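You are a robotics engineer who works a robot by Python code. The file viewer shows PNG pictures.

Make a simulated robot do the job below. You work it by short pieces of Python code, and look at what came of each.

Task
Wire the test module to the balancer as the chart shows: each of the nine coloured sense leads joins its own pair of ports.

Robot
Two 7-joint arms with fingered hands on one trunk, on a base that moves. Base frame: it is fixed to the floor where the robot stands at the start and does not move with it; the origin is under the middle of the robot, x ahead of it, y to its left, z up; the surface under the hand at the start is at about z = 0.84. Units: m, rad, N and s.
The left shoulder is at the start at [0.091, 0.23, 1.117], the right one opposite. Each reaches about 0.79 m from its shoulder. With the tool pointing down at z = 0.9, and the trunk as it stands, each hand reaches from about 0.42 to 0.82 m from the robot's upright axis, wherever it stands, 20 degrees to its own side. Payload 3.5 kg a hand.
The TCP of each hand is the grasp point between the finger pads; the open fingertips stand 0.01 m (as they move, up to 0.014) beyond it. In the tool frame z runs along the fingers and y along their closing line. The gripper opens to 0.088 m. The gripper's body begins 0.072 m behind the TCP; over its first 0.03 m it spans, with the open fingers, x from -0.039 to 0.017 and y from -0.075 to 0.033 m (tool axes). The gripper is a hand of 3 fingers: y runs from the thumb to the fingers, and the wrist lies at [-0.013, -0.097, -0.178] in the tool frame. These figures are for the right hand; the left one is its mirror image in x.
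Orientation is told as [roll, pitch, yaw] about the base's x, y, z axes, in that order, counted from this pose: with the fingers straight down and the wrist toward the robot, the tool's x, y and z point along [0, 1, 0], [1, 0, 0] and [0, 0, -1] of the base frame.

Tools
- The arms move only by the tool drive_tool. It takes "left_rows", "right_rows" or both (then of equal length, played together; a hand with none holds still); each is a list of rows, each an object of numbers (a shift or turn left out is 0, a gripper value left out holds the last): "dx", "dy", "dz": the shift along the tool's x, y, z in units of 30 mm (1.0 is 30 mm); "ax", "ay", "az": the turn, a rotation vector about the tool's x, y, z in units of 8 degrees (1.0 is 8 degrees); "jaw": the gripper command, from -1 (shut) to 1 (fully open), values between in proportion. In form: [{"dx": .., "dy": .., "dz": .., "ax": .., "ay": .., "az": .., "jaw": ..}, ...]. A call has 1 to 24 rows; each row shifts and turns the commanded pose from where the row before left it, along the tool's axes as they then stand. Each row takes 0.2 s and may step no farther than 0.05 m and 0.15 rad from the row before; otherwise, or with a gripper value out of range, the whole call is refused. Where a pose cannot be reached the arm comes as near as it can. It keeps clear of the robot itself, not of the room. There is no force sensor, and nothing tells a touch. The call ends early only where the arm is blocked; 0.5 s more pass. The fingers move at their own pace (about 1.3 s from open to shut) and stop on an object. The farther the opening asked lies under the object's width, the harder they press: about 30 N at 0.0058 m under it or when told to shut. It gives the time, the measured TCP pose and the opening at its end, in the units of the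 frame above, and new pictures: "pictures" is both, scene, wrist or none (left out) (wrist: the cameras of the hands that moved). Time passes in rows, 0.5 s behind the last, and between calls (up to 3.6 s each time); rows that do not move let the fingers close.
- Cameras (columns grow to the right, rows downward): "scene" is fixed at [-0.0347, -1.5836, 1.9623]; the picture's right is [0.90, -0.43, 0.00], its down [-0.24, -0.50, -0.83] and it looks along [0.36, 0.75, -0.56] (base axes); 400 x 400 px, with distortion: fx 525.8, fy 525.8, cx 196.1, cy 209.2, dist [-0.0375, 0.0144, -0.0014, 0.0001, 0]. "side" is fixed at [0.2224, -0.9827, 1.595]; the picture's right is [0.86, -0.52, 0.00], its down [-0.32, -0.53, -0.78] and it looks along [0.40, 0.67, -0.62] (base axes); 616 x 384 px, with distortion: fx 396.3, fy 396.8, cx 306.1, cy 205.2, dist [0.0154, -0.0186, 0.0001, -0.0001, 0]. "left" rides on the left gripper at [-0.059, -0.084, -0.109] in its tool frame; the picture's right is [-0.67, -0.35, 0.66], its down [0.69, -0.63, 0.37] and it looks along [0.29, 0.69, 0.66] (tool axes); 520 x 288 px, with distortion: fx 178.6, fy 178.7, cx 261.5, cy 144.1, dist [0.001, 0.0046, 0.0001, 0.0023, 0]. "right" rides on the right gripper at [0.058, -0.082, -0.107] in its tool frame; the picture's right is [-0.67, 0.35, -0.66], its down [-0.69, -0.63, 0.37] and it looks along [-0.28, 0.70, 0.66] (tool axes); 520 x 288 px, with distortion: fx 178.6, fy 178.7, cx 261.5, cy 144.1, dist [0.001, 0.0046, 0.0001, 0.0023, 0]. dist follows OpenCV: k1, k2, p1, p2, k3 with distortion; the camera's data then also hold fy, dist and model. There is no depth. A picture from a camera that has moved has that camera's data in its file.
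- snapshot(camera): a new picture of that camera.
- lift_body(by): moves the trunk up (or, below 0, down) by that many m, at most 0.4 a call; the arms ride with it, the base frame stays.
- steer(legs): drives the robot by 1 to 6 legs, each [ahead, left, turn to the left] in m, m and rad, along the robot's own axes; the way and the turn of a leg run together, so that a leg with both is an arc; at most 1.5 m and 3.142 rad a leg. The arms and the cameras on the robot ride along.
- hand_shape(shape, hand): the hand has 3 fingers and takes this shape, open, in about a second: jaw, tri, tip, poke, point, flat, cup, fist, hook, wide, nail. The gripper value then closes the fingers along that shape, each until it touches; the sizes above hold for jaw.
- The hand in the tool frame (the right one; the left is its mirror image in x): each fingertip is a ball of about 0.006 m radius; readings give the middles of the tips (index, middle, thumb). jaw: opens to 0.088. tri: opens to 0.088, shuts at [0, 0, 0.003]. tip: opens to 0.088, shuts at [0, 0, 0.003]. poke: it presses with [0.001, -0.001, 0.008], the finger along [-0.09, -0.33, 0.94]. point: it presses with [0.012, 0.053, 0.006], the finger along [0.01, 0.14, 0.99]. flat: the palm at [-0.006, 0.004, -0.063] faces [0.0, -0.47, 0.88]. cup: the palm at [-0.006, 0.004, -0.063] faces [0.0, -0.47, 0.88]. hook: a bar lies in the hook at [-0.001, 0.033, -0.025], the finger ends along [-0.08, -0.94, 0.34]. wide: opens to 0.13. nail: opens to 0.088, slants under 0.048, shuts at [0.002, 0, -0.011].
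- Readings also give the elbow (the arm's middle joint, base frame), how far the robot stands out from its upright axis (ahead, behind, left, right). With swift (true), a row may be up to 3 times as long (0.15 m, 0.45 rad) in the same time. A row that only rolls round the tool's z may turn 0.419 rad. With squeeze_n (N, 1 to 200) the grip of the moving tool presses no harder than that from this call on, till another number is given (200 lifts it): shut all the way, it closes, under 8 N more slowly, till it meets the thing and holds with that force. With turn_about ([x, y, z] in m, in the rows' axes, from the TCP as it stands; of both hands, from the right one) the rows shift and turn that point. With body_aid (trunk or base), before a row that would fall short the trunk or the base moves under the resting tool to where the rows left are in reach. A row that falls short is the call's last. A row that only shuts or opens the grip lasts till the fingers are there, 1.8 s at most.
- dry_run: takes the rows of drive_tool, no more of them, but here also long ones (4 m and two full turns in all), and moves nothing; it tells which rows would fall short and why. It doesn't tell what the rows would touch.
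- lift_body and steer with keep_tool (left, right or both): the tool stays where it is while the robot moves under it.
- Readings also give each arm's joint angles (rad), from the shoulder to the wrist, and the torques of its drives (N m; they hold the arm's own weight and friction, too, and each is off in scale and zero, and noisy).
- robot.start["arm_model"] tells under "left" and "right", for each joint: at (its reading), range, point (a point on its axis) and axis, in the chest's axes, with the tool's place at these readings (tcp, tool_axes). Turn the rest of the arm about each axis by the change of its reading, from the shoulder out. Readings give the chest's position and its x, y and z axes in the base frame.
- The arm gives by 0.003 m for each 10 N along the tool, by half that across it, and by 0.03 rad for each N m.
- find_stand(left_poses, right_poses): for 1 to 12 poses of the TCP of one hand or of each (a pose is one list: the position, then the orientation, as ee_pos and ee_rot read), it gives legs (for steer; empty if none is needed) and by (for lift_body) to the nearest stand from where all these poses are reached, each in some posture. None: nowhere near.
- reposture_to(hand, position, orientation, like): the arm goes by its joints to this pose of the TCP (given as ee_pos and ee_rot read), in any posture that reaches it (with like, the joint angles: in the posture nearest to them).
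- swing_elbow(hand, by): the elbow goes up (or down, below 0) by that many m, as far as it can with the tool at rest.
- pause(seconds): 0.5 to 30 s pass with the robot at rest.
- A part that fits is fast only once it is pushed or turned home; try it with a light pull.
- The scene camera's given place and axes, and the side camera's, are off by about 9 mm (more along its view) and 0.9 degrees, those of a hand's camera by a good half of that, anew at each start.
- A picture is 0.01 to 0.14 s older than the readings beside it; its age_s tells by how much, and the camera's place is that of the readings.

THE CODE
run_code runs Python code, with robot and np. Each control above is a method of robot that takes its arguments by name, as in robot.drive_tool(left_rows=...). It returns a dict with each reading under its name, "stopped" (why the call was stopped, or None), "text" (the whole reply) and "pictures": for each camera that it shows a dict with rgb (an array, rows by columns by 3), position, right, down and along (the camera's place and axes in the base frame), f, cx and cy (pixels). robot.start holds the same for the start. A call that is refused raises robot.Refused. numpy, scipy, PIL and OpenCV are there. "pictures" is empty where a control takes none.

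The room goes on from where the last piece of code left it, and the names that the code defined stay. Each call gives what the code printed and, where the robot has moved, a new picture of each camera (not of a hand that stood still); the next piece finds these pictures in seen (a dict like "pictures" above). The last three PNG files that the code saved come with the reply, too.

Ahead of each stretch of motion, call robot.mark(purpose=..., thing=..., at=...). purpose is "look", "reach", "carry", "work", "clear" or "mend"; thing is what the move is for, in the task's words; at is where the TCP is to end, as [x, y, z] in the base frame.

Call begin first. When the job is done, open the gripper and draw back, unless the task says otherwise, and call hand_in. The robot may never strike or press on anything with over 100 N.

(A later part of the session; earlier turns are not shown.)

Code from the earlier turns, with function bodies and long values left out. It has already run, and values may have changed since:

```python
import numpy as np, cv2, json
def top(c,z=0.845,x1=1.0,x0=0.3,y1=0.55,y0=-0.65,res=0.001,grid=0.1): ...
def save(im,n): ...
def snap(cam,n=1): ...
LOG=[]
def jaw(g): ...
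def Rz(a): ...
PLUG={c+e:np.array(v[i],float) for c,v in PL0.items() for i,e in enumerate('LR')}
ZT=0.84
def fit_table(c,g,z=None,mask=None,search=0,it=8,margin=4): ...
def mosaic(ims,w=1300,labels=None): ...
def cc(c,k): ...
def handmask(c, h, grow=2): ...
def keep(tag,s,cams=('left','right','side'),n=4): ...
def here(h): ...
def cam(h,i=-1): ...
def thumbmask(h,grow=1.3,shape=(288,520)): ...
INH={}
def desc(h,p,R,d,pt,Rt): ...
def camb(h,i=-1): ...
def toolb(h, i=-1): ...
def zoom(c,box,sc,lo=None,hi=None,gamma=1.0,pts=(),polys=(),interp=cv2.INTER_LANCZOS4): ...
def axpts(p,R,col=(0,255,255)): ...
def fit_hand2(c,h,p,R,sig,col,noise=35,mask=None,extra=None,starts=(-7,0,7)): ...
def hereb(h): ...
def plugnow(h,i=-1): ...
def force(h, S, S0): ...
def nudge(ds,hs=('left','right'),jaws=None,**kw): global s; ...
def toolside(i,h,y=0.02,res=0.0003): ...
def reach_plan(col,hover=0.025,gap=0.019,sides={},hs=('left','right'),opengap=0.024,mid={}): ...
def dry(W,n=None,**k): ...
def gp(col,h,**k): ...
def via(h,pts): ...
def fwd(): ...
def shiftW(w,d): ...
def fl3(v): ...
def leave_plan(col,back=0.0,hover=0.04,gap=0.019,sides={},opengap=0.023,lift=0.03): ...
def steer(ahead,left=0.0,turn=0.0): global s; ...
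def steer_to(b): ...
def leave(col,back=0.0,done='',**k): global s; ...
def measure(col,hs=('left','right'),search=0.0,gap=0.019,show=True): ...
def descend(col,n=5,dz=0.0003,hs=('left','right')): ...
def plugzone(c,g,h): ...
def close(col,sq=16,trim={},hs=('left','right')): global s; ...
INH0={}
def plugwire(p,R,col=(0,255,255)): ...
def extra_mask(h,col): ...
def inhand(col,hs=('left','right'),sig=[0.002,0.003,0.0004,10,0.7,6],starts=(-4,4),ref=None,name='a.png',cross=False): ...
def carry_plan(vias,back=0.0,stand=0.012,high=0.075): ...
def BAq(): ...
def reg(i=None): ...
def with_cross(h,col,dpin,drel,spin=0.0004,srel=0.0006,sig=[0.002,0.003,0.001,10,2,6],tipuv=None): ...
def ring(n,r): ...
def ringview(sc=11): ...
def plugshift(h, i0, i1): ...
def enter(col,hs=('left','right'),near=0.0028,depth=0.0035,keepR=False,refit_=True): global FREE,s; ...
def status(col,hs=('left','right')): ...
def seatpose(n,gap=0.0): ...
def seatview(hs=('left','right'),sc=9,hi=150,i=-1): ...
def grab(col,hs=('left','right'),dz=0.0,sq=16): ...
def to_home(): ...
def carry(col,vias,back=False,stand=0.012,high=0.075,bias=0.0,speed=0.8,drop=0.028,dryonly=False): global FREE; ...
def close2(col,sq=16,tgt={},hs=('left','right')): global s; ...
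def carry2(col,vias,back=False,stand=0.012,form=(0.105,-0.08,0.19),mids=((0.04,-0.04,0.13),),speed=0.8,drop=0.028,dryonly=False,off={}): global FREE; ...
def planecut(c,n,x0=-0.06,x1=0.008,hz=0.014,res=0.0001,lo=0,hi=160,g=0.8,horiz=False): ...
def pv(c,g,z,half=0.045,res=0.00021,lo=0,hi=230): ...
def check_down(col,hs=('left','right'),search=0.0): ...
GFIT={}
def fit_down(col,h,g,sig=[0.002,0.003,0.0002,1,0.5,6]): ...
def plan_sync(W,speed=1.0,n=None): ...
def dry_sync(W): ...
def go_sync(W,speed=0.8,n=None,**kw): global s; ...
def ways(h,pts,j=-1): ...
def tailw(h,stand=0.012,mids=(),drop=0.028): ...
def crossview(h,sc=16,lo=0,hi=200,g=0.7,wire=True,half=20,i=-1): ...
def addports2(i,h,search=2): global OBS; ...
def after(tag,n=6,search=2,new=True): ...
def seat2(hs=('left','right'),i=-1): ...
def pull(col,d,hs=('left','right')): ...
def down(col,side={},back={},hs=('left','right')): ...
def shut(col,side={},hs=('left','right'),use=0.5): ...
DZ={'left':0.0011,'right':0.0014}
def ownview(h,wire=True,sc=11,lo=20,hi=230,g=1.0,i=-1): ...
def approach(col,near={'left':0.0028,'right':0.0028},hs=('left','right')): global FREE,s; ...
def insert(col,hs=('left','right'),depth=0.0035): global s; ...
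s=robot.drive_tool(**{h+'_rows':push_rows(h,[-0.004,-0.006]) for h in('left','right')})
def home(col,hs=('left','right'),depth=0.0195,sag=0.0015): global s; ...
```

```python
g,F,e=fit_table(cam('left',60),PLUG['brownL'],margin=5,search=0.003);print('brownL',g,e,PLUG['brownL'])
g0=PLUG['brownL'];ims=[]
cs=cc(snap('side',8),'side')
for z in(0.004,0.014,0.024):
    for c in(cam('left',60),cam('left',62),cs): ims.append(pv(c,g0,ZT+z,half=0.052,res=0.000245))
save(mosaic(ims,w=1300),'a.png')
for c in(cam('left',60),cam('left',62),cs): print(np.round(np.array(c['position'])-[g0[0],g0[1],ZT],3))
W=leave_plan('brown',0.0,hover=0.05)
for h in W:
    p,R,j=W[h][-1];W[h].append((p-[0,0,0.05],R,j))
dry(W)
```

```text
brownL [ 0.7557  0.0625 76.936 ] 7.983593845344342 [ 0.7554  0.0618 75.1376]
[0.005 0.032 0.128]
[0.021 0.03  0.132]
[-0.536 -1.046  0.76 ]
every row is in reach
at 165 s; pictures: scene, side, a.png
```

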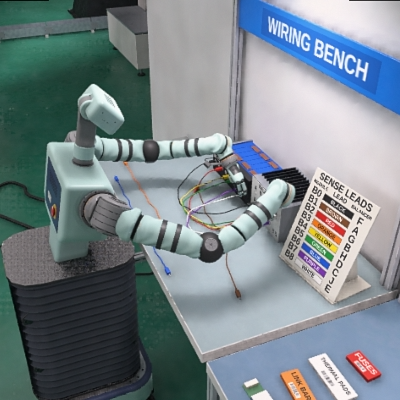

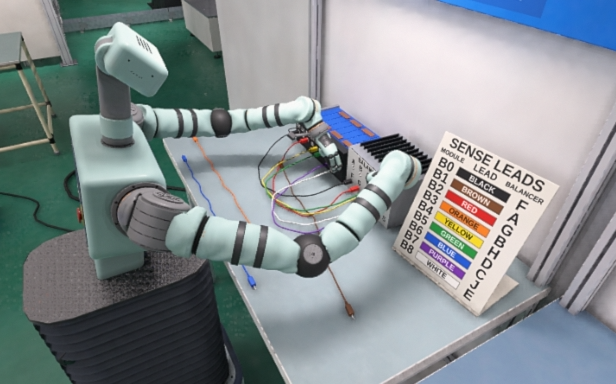

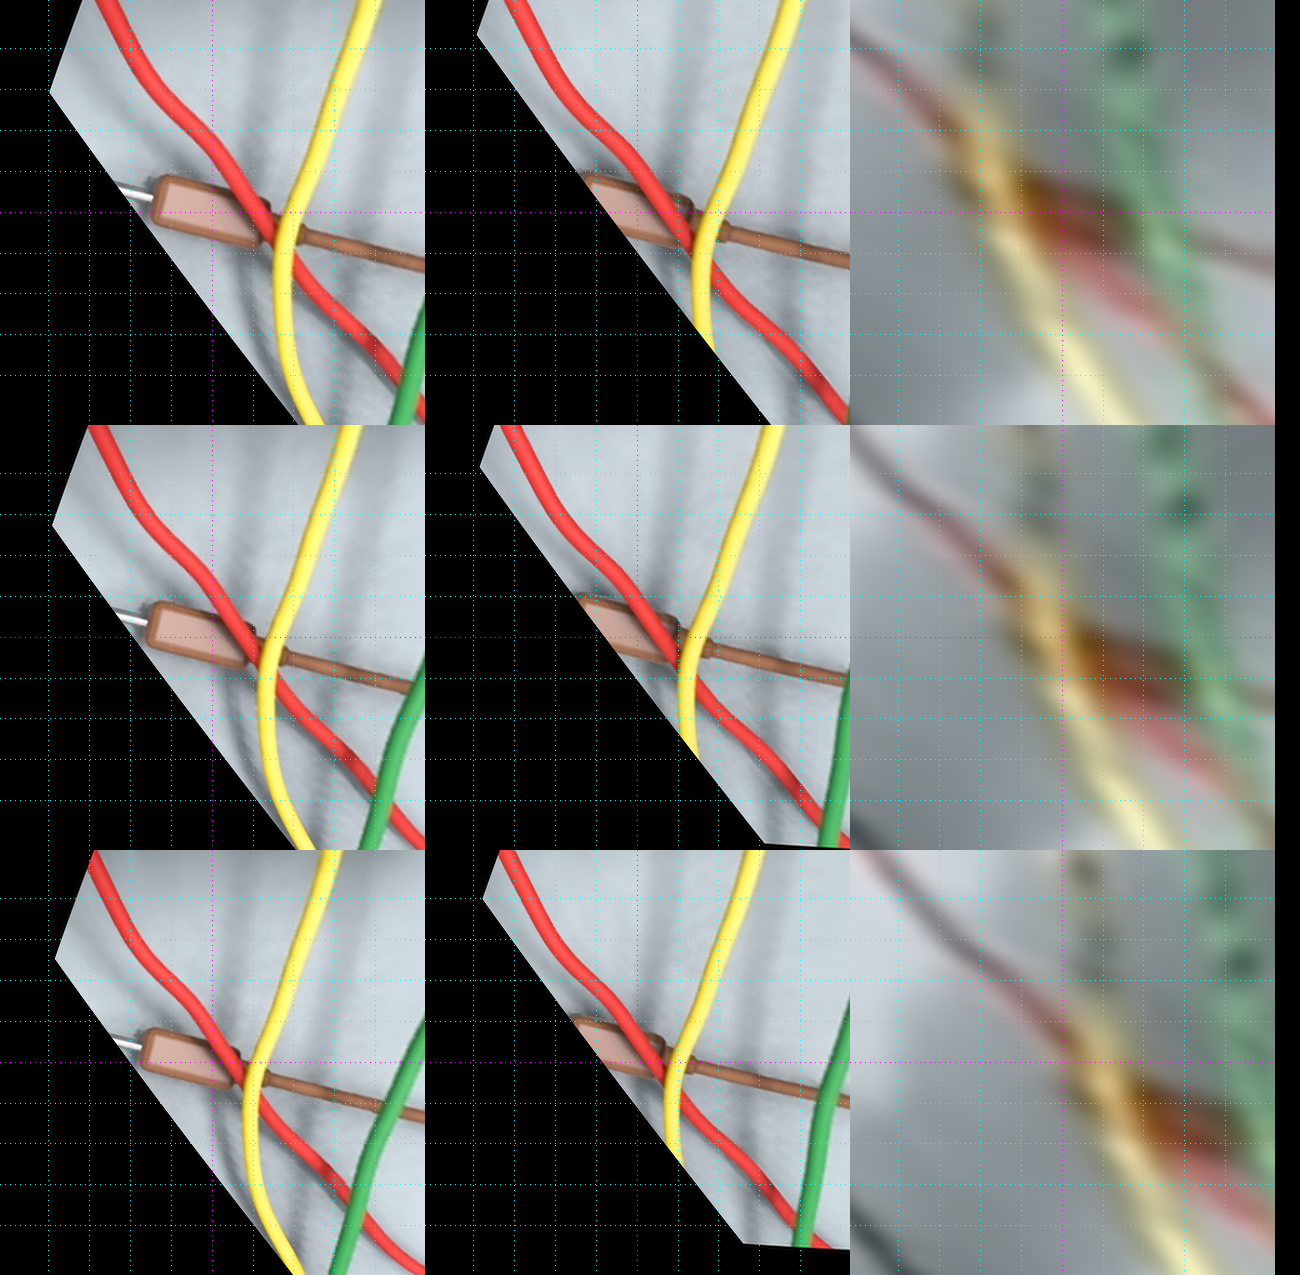

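```python
PLUG['brownL']=np.array([0.7556,0.0622,76.0])
def leave2(col,done,W,back=0.0):
    global s
    if not dry_sync(W): return None
    robot.mark(purpose='clear',thing=done+' sense lead',at=fl3(W['left'][1][0]))
    s=robot.drive_tool(left_rows=[dict(jaw=W['left'][0][2])],right_rows=[dict(jaw=W['right'][0][2])])
    robot.mark(purpose='reach',thing=col+' sense lead',at=fl3(gp(col,'left')[0]))
    go_sync(W,speed=1.0)
    if back: steer(-back)
    return keep('hover_'+col,s)
W=leave_plan('brown',0.0,hover=0.045)
pg,Rg=gp('brown','left',back=-0.04);W['left'][3]=(pg+[0,0,0.048],Rg,jaw(0.019));W['left'][2]=(np.array([0.80,0.0,0.955]),W['left'][2][1],W['left'][2][2])
W['right'][2]=(np.array([0.70,-0.435,0.975]),W['right'][2][1],W['right'][2][2])
L=leave2('brown','white',W)
if L:
    measure('brown',search=0.004,gap=0.019)
    save(mosaic([zoom(cam('left'),(220,40,420,240),4,0,230,0.85),pv(cam('left'),PLUG['brownL'],ZT+0.013,half=0.052,res=0.00021)]),'b.png')
```

```text
every row is in reach
separation [0.248 0.247 0.247 0.247 0.256 0.275 0.296 0.318 0.34  0.362 0.385 0.407 0.431 0.454 0.479 0.504 0.529 0.554 0.58  0.606 0.629 0.648 0.663 0.673 0.678]
rows 18 stopped None
76 hover_brown left fused [0.7624 0.101  0.8992] err mm [-2.9 -0.  -1. ] mrad [-6.  1. -5.]
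76 hover_brown right fused [ 0.5914 -0.557   0.8964] err mm [-5.8 -0.7 -0.8] mrad [1. 2. 4.]
brownL [ 0.7545  0.0637 68.8558] was [ 0.7556  0.0622 76.    ] rms 8.0
brownR [   0.5964   -0.5555 -103.0706] was [   0.5961   -0.5612 -103.6489] rms 4.0
at 170 s; pictures: scene, right, left, side, a.png, b.png
```

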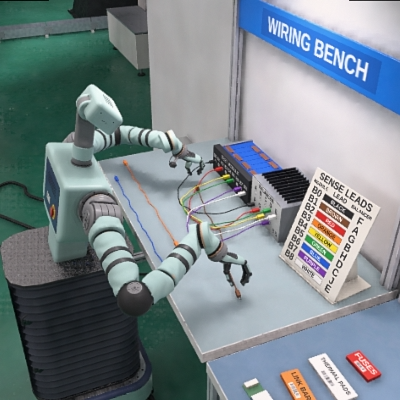

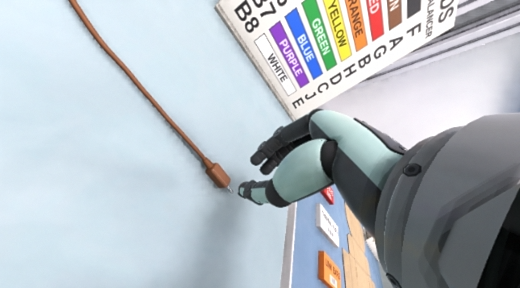

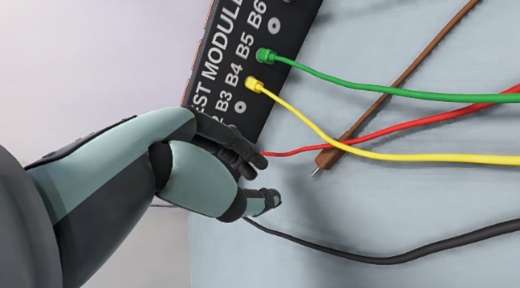

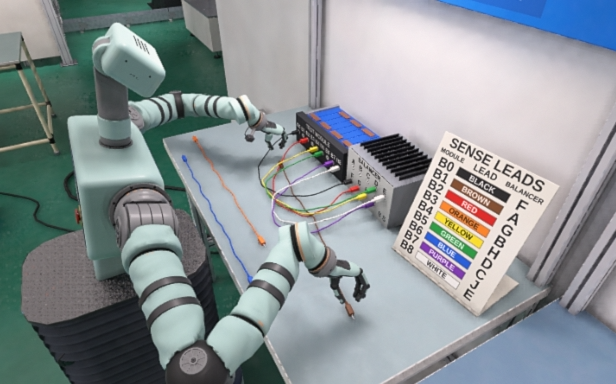

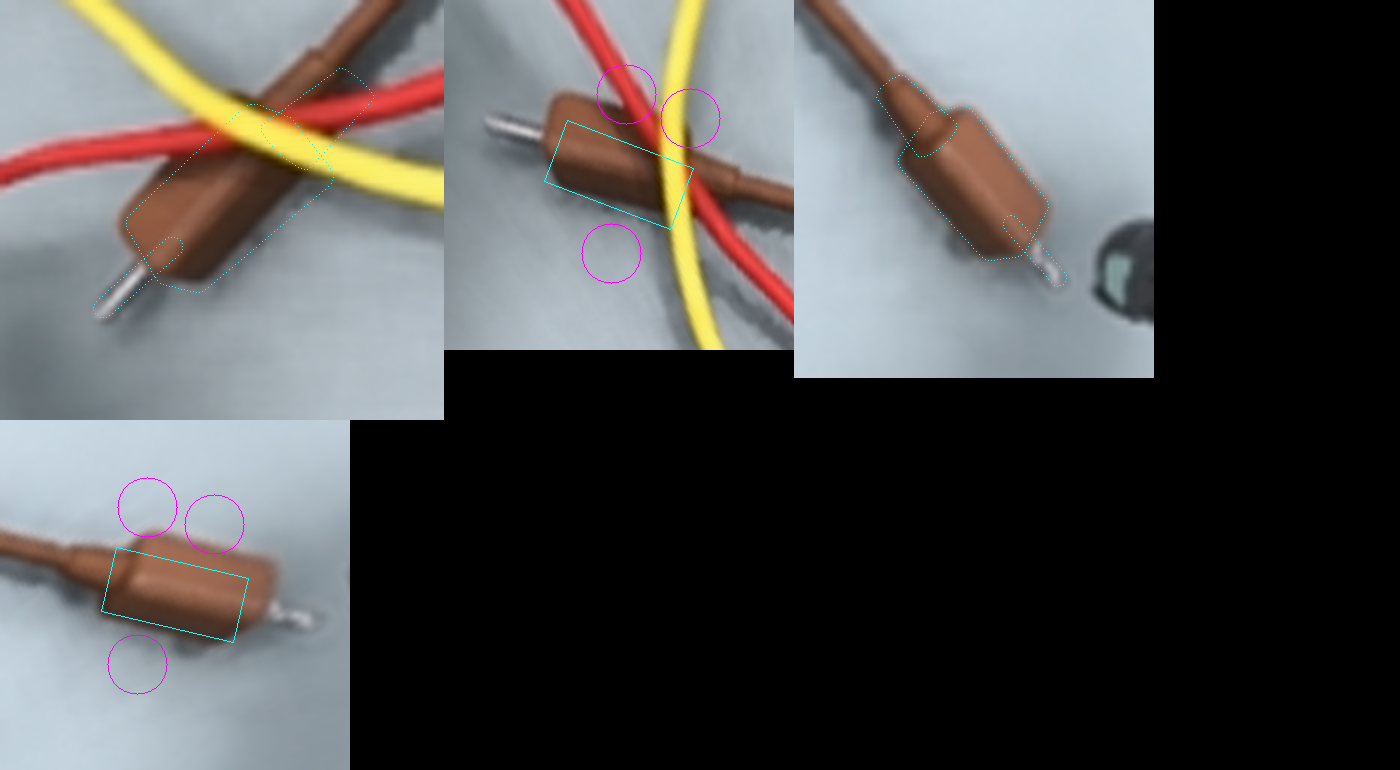

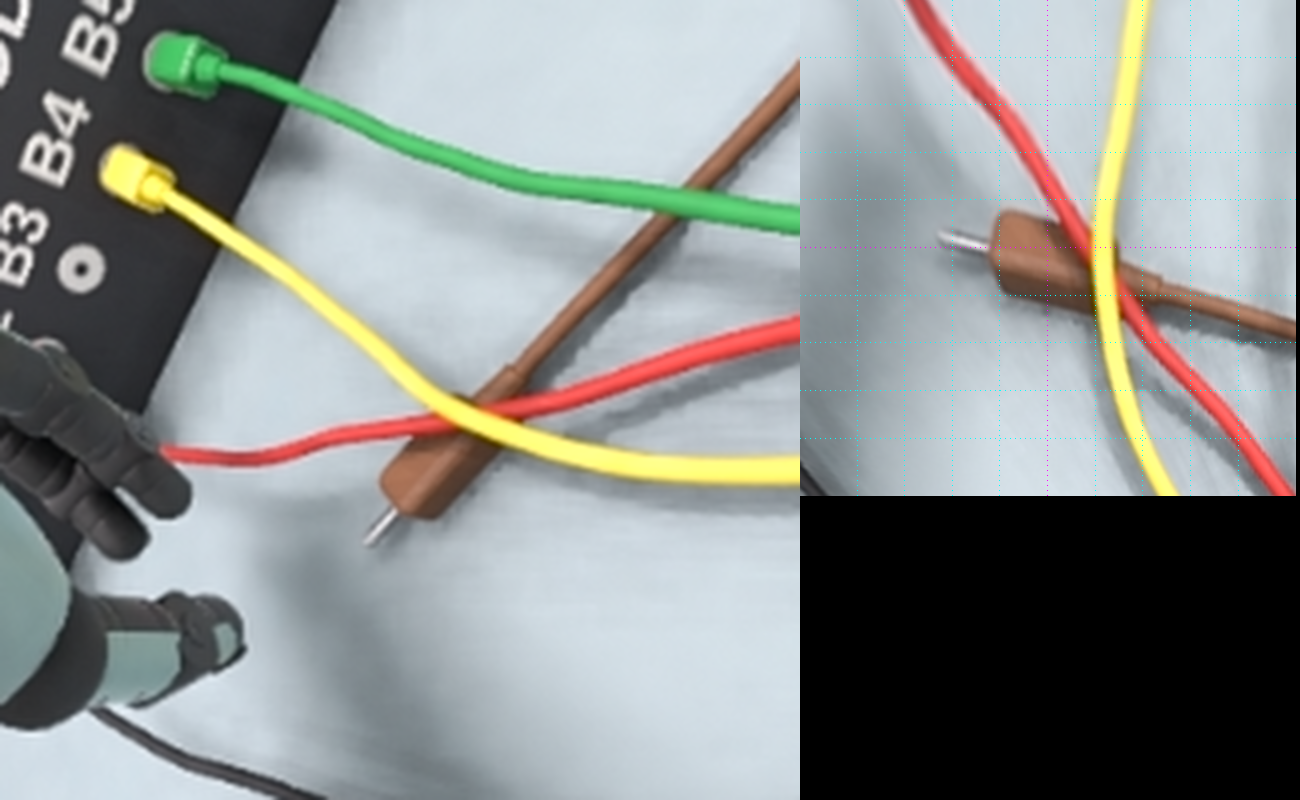

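```python
def rymask(c,g=2):
    I=c['f32'];m=((I[...,0]>2.3*I[...,1])&(I[...,0]>90))|((I[...,1]>1.6*I[...,2])&(I[...,1]>110))
    return cv2.dilate(m.astype(np.uint8),cv2.getStructuringElement(cv2.MORPH_ELLIPSE,(2*g+1,)*2))>0
c=cam('left');g,F,e=fit_table(c,np.array([0.7556,0.0622,76.0]),mask=rymask(c)|handmask(c,'left'),margin=4);print(g,e)
save(F.show(np.r_[g[:2],ZT+0.005],Rz(g[2]),sc=10,pad=10),'a.png')
c=cam('left',60);g2,F,e=fit_table(c,np.array([0.7556,0.0622,76.0]),mask=rymask(c),margin=4);print(g2,e)
```

```text
[ 0.7568  0.0634 75.3412] 4.068969119114422
[ 0.7557  0.0625 77.0949] 5.843696716874774
at 170 s; pictures: a.png
```

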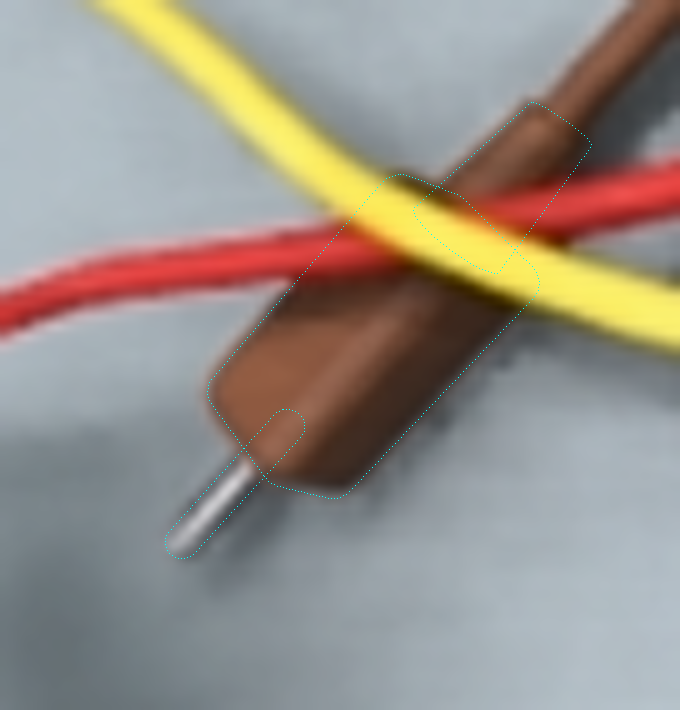

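```python
PLUG['brownL']=np.array([0.7565,0.0631,76.0])
j=jaw(0.019);W={}
p0,R0_,_=here('left');pa,R=gp('brown','left',back=-0.038,dz=0.002);pb,_=gp('brown','left',back=-0.024,dz=0.0014);pc_,_=gp('brown','left',back=0.009,dz=0.0012)
W['left']=[(p0,R0_,j),(pa+[0,0,0.008],R,j),(pb,R,j),(pc_,R,j)]
p0,R0_,_=here('right');p,R=gp('brown','right',dz=DZ['right']);W['right']=[(p0,R0_,j),(p+[0,0,0.02],R,j),(p+[0,0,0.008],R,j),(p,R,j)]
if dry_sync(W):
    robot.mark(purpose='reach',thing='brown sense lead',at=fl3(pc_))
    go_sync(W,n=11);keep('down_brown',s)
    def extra_mask(h,col): return rymask(cam(h),1) if (col=='brown' and h=='left') else np.zeros((288,520),bool)
    def fit_down(col,h,g,sig=[0.002,0.003,0.0002,1,0.5,6]):
        p,R,d=fit_hand2(cam(h),h,np.r_[g[:2],ZT+0.0054],Rz(g[2]),sig,col,starts=(-4,4),mask=thumbmask(h)|extra_mask(h,col));g2=np.array([p[0],p[1],np.degrees(np.arctan2(R[1,0],R[0,0]))])
        pt,Rt=LOG[-1]['tool'][h]
        print(h,'tips above bench',(((pt+np.array(s[h+'_fingertips'])@Rt.T)[:,2]-0.006-ZT)*1000).round(1),s[h+'_fingertips'],'plug',g2,'rms %.1f'%d['rms'],'TCP in plug frame mm',(Rz(g2[2]).T@(pt-np.r_[g2[:2],ZT])*1000).round(1))
        return g2,zoom(cam(h),(232,140,302,210) if h=='left' else (218,140,288,210),9,0,200,0.8,polys=plugwire(p,R))
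    ims=[]
    for h in('left','right'): GFIT[h],im=fit_down('brown',h,PLUG['brown'+h[0].upper()]);ims.append(im)
    save(mosaic(ims),'a.png');save(zoom(cc(LOG[-1]['pics']['side'],'side'),(260,130,330,190),14,0,255,0.9),'b.png')
```

```text
every row is in reach
separation [0.68  0.68  0.679 0.679 0.678 0.677 0.676 0.675 0.674 0.673 0.672 0.671 0.668 0.664 0.66  0.655 0.651 0.646 0.642 0.637 0.633 0.63  0.628 0.626 0.625]
rows 11 stopped None
77 down_brown left fused [0.7548 0.0552 0.8521] err mm [ 0.4  0.9 -1.2] mrad [3. 1. 0.]
77 down_brown right fused [ 0.5978 -0.5518  0.8548] err mm [ 0.2 -1.2  1.2] mrad [-0.  3. -5.]
left tips above bench [-0.2  3.5 -0.5] [[-0.0042, 0.0154, 0.0039], [0.0082, 0.0158, 0.0034], [0.0001, -0.0153, 0.0032]] plug [ 0.7549  0.0635 76.3122] rms 3.2 TCP in plug frame mm [-8.  -1.8  9.6]
right tips above bench [3.1 6.9 2.3] [[0.0046, 0.0162, 0.0032], [-0.0091, 0.0144, 0.0028], [0.0009, -0.0151, 0.0029]] plug [   0.5967   -0.5547 -104.4649] rms 3.5 TCP in plug frame mm [-3.   0.3 12.3]
at 173 s; pictures: scene, right, left, side, a.png, b.png
```

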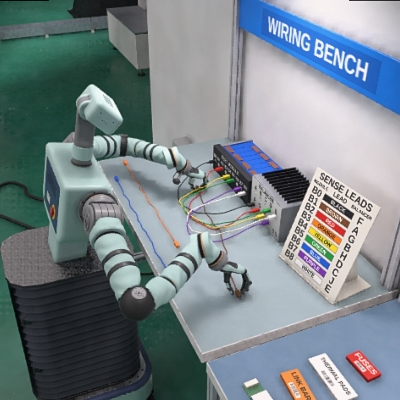

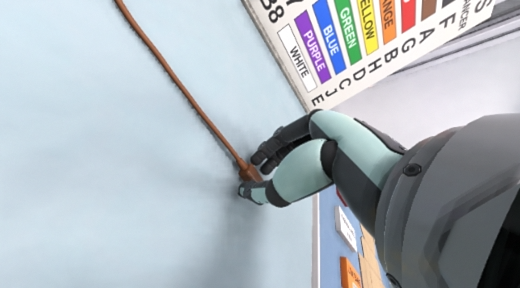

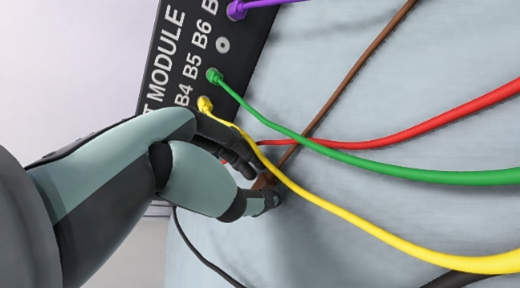

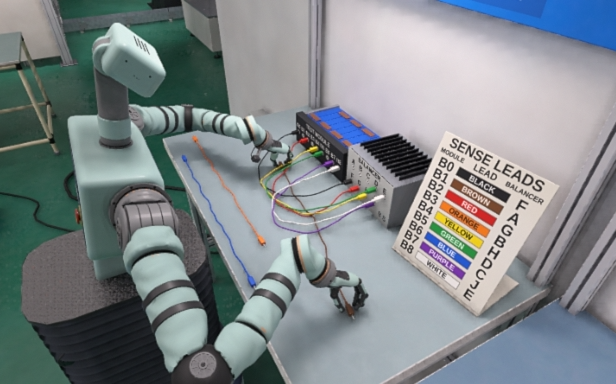

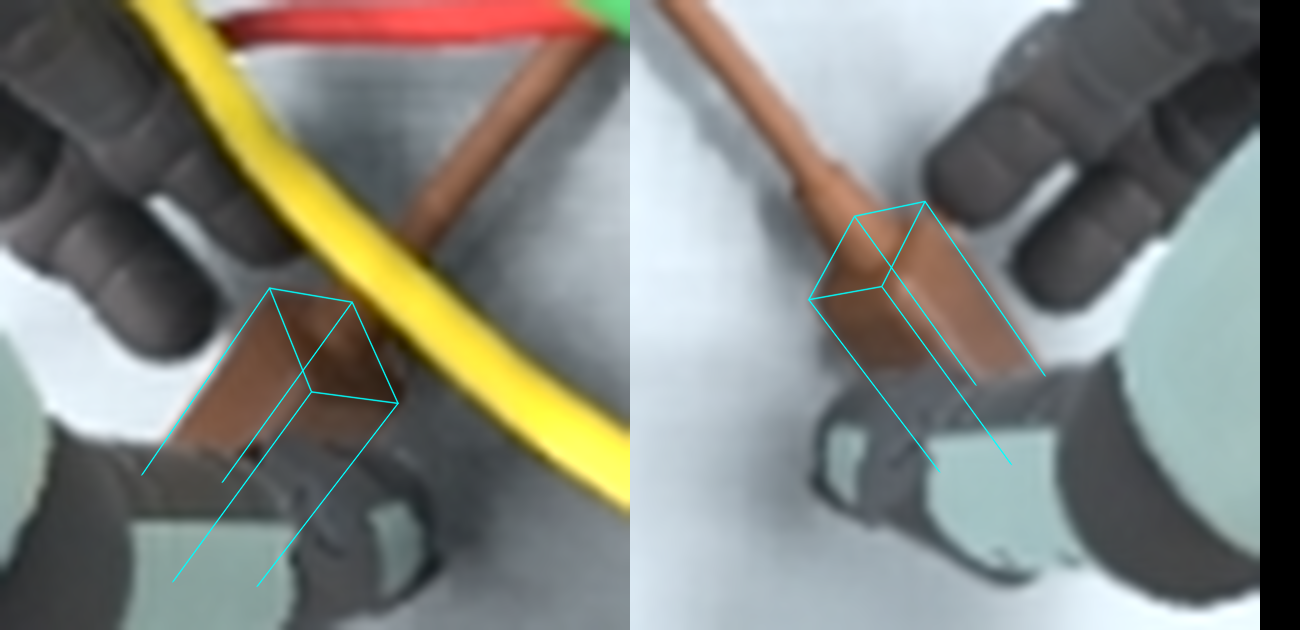

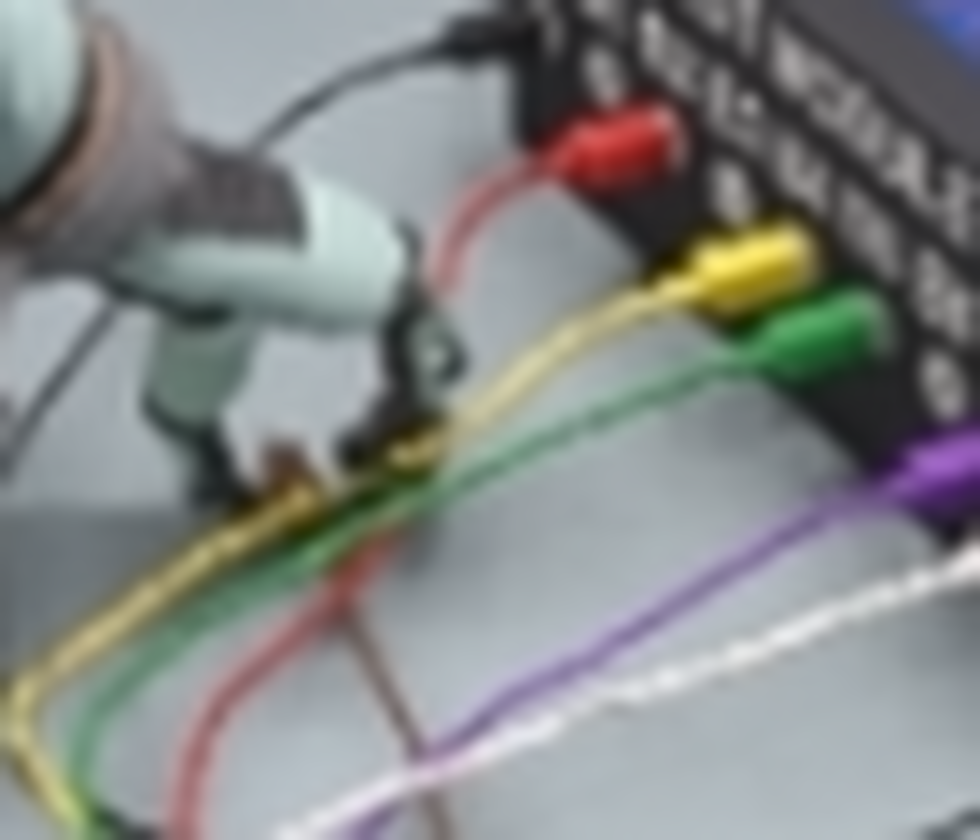

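```python
DZ={'left':0.0014,'right':0.0012}
shut('brown',use=0.8)
```

```text
78 shut_brown left fused [0.7543 0.0573 0.8546] err mm [ 0.1 -0.4  1.4] mrad [4. 1. 4.]
78 shut_brown right fused [ 0.5975 -0.5502  0.8539] err mm [-0.4  0.2  0.1] mrad [0. 2. 0.]
left gap 0.0068 [[-0.0048, 0.009, 0.0035], [0.0085, 0.0092, 0.004], [0.0001, -0.0113, 0.0033]]
left x [-0.04  0.22 -0.02 -2.07 -0.    0.19  0.09] tipsd [0.72 1.64 0.38] rms 3.0 in tool [ 4.2 -1.7  7.8] [0.965 0.001 0.263] tip [30.6 -1.7 15. ]
right gap 0.0091 [[0.0056, 0.0109, 0.0031], [-0.0085, 0.0111, 0.0034], [-0.0008, -0.0088, 0.0025]]
right x [ 0.56 -0.14  0.04  0.77  0.02  0.3  -0.25] tipsd [0.5  0.93 0.37] rms 3.2 in tool [-3.6  0.6  6.9] [-0.966  0.005  0.259] tip [-30.    0.7  14. ]
at 174 s; pictures: scene, right, left, side, a.png
```

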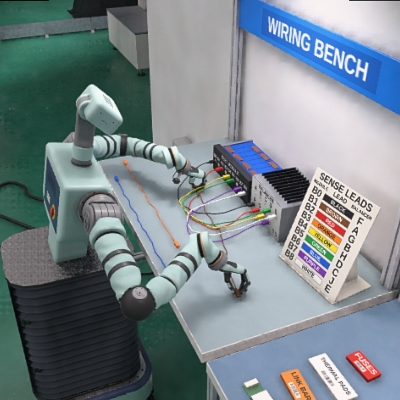

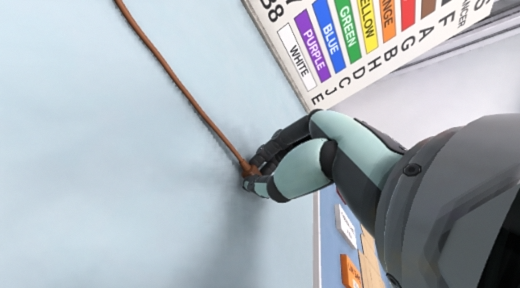

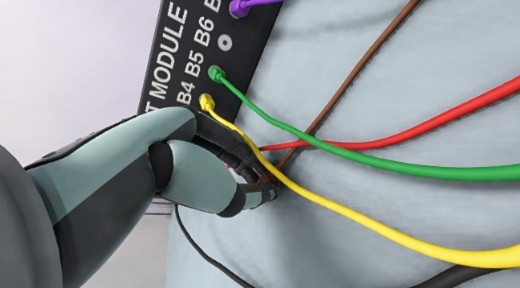

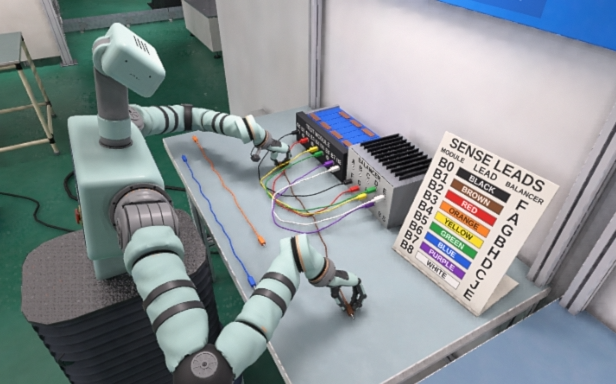

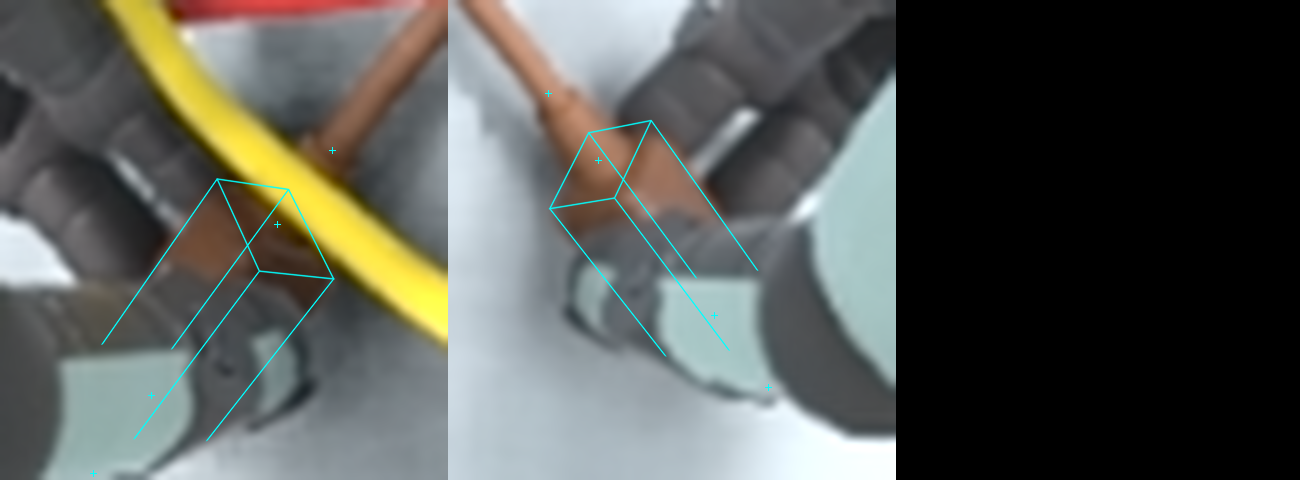

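```python
PORT={'left':'B1','right':'A'}
WL=ways('left',[(0.7555,0.066,0.866,75),(0.76,0.095,0.89,62),(0.77,0.125,0.915,40),(0.795,0.138,0.925,14)])+tailw('left',drop=0.016)
WR=ways('right',[(0.603,-0.53,0.88,-102),(0.635,-0.44,0.935,-80),(0.69,-0.335,0.985,-46),(0.755,-0.235,0.99,-17)])+tailw('right',drop=0.02)
W={'left':WL,'right':WR}
if dry_sync(W):
    robot.mark(purpose='carry',thing='brown sense lead to B1 and A',at=fl3(WL[-1][0]))
    go_sync(W,speed=0.65);print('chest',s['chest position']);after('pre_brown',n=10,search=3);FREE=s
    inhand('brown',cross=True)
    save(top(cc(LOG[-1]['pics']['side'],'side'),x1=1.0,x0=0.35),'b.png');save(ringview(),'c.png')
```

```text
every row is in reach
separation [0.627 0.625 0.621 0.614 0.603 0.587 0.571 0.555 0.54  0.526 0.514 0.501 0.486 0.47  0.453 0.436 0.418 0.398 0.377 0.356 0.338 0.325 0.322 0.321 0.322]
rows 31 stopped None
chest [0.2318, -0.0917, 1.0942]
79 pre_brown left fused [0.8469 0.1398 0.8947] err mm [0.1 1.2 0.1] mrad [ 2.  0. -2.]
79 pre_brown right fused [ 0.8347 -0.1783  0.9409] err mm [1.5 1.2 0.8] mrad [-3. -0. -2.]
ports left B1(-0.1,0.7)
ports right B6(0.1,-0.1) A(0.3,0.2) B(0.3,0.0)
left B1 tip along/left/up mm [-12.29   0.72   0.07] axis yaw/pitch deg [-0.2 -0. ]
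right A tip along/left/up mm [-10.64   1.28   0.59] axis yaw/pitch deg [-0.1  0. ]
left gap 0.0061 [[-0.0048, 0.009, 0.0035], [0.0089, 0.0092, 0.0028], [-0.0001, -0.0102, 0.0036]]
left x [-1.8   1.47 -0.13 -3.66  0.05  6.32 -0.24] tipsd [0.53 1.31 0.5 ] rms 2.7 in tool [ 2.4 -3.2  7.4] [ 0.959 -0.109  0.262] tip [28.7 -6.2 14.6]
right gap 0.009 [[0.004, 0.0107, 0.0035], [-0.0085, 0.0111, 0.0034], [-0.0009, -0.0105, 0.002]]
right x [ 0.4  -0.38  0.01  2.48 -0.03  2.52  0.11] tipsd [1.01 1.93 0.51] rms 2.6 in tool [-4.   0.2  7. ] [-0.964  0.049  0.26 ] tip [-30.4   1.5  14.1]
at 184 s; pictures: scene, right, left, side, a.png, b.png, c.png
```

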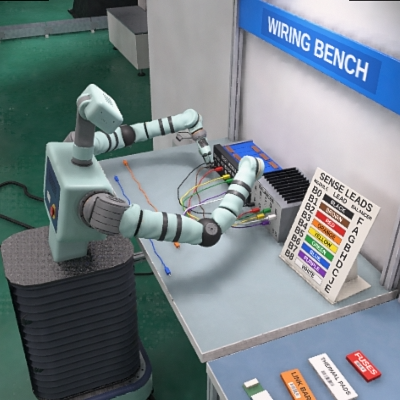

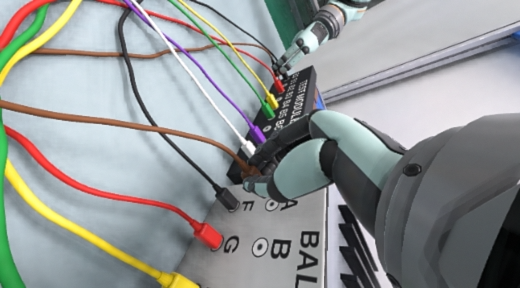

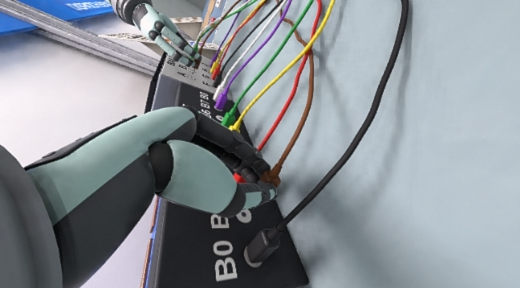

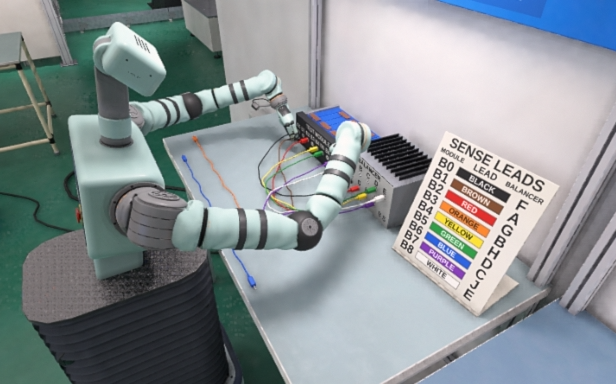

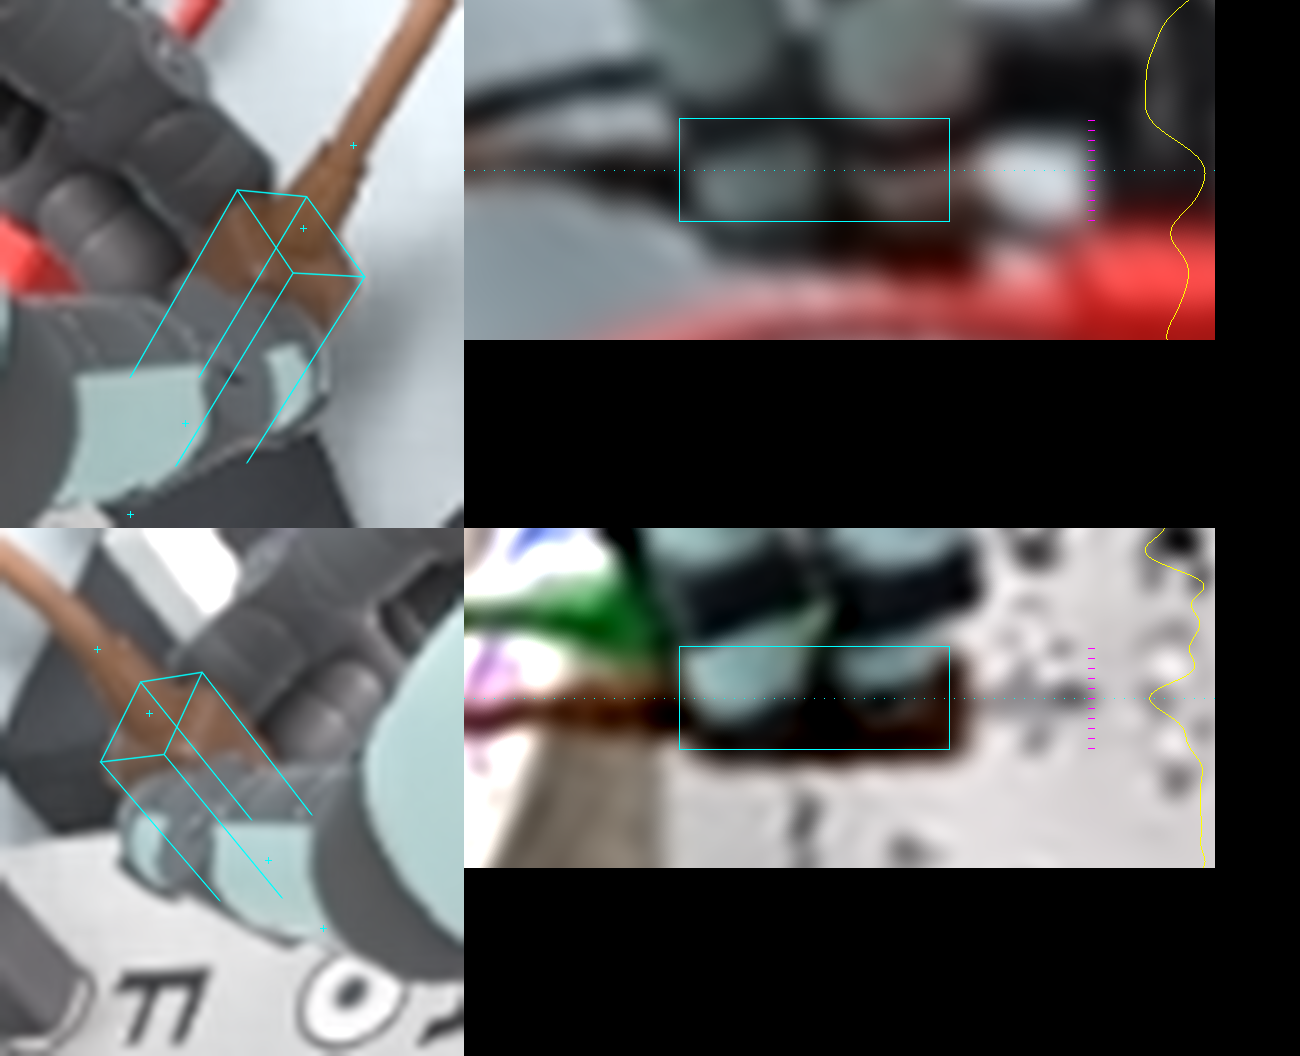

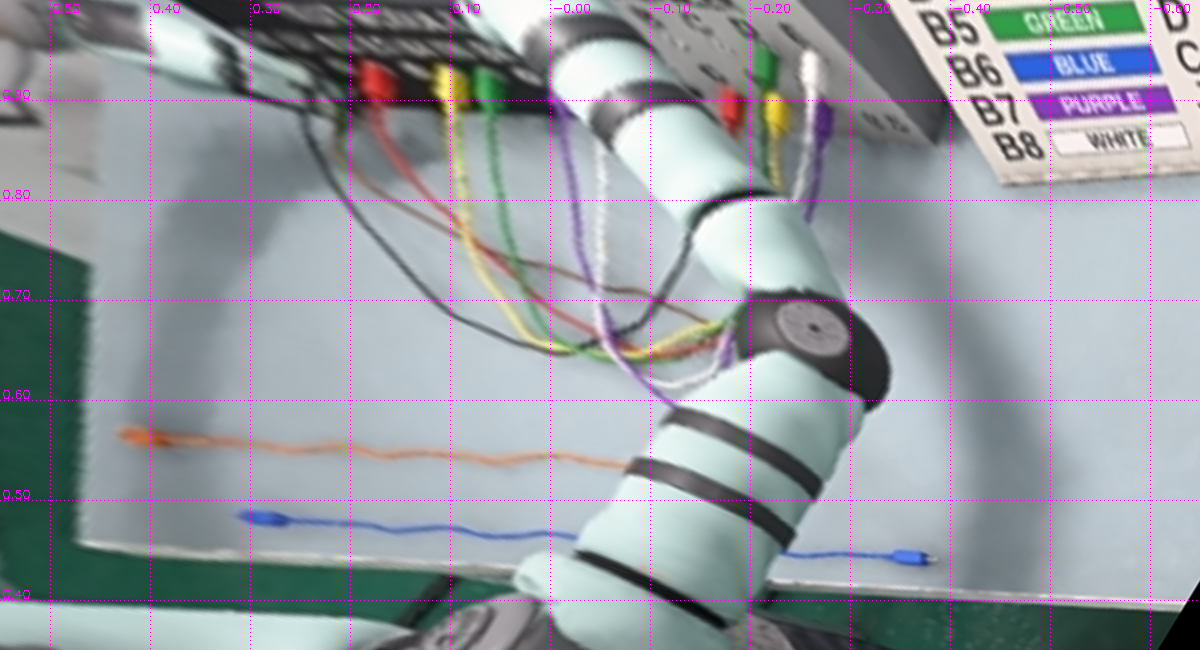

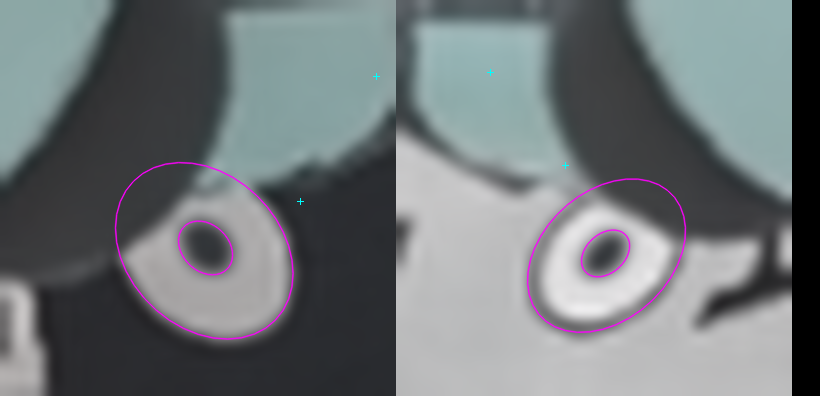

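```python
def extra_mask(h,col): return np.zeros((288,520),bool)
for h in('left','right'):
    pt,Rt=toolb(h);pc,Rc=INH0[h]
    p,R,d=fit_hand2(camb(h),h,pt+Rt@pc,Rt@Rc,[0.003,0.003,0.001,10,2,6],'brown',starts=(-6,0,6),noise=20);desc(h,p,R,d,pt,Rt);print(d['starts']);INH[h]=(Rt.T@(p-pt),Rt.T@R)
def ownview(h,wire=True,sc=10,lo=20,hi=230,g=1.0,i=-1):
    p,R=plugnow(h,i);return zoom(camb(h,i),(238,150,300,218) if h=='left' else (222,144,284,212),sc,lo,hi,g,pts=axpts(p,R) if wire else [],polys=plugwire(p,R) if wire else [])
save(mosaic([ownview(h,w,lo=10,hi=140,g=0.8) for h in('left','right') for w in(False,True)]),'a.png')
save(mosaic([crossview(h,wire=w,g=0.8,hi=200) for h in('left','right') for w in(False,True)]),'b.png')
```

```text
left x [-1.19  0.83 -1.08 -3.95  0.65  6.51 -0.23] tipsd [0.63 1.16 1.06] rms 2.6 in tool [ 2.8 -2.6  8.5] [ 0.956 -0.113  0.272] tip [28.9 -5.7 15.9]
[(np.float64(5.4), np.float64(39.6)), (np.float64(4.9), np.float64(41.3)), (np.float64(5.1), np.float64(40.6))]
right x [ 1.41 -0.66  0.21  2.88 -0.4   1.84  0.17] tipsd [0.98 1.6  1.22] rms 2.5 in tool [-5.  -0.1  7. ] [-0.967  0.037  0.253] tip [-31.5   0.9  14. ]
[(np.float64(2.5), np.float64(30.7)), (np.float64(2.5), np.float64(30.7)), (np.float64(2.7), np.float64(30.6))]
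at 184 s; pictures: a.png, b.png
```

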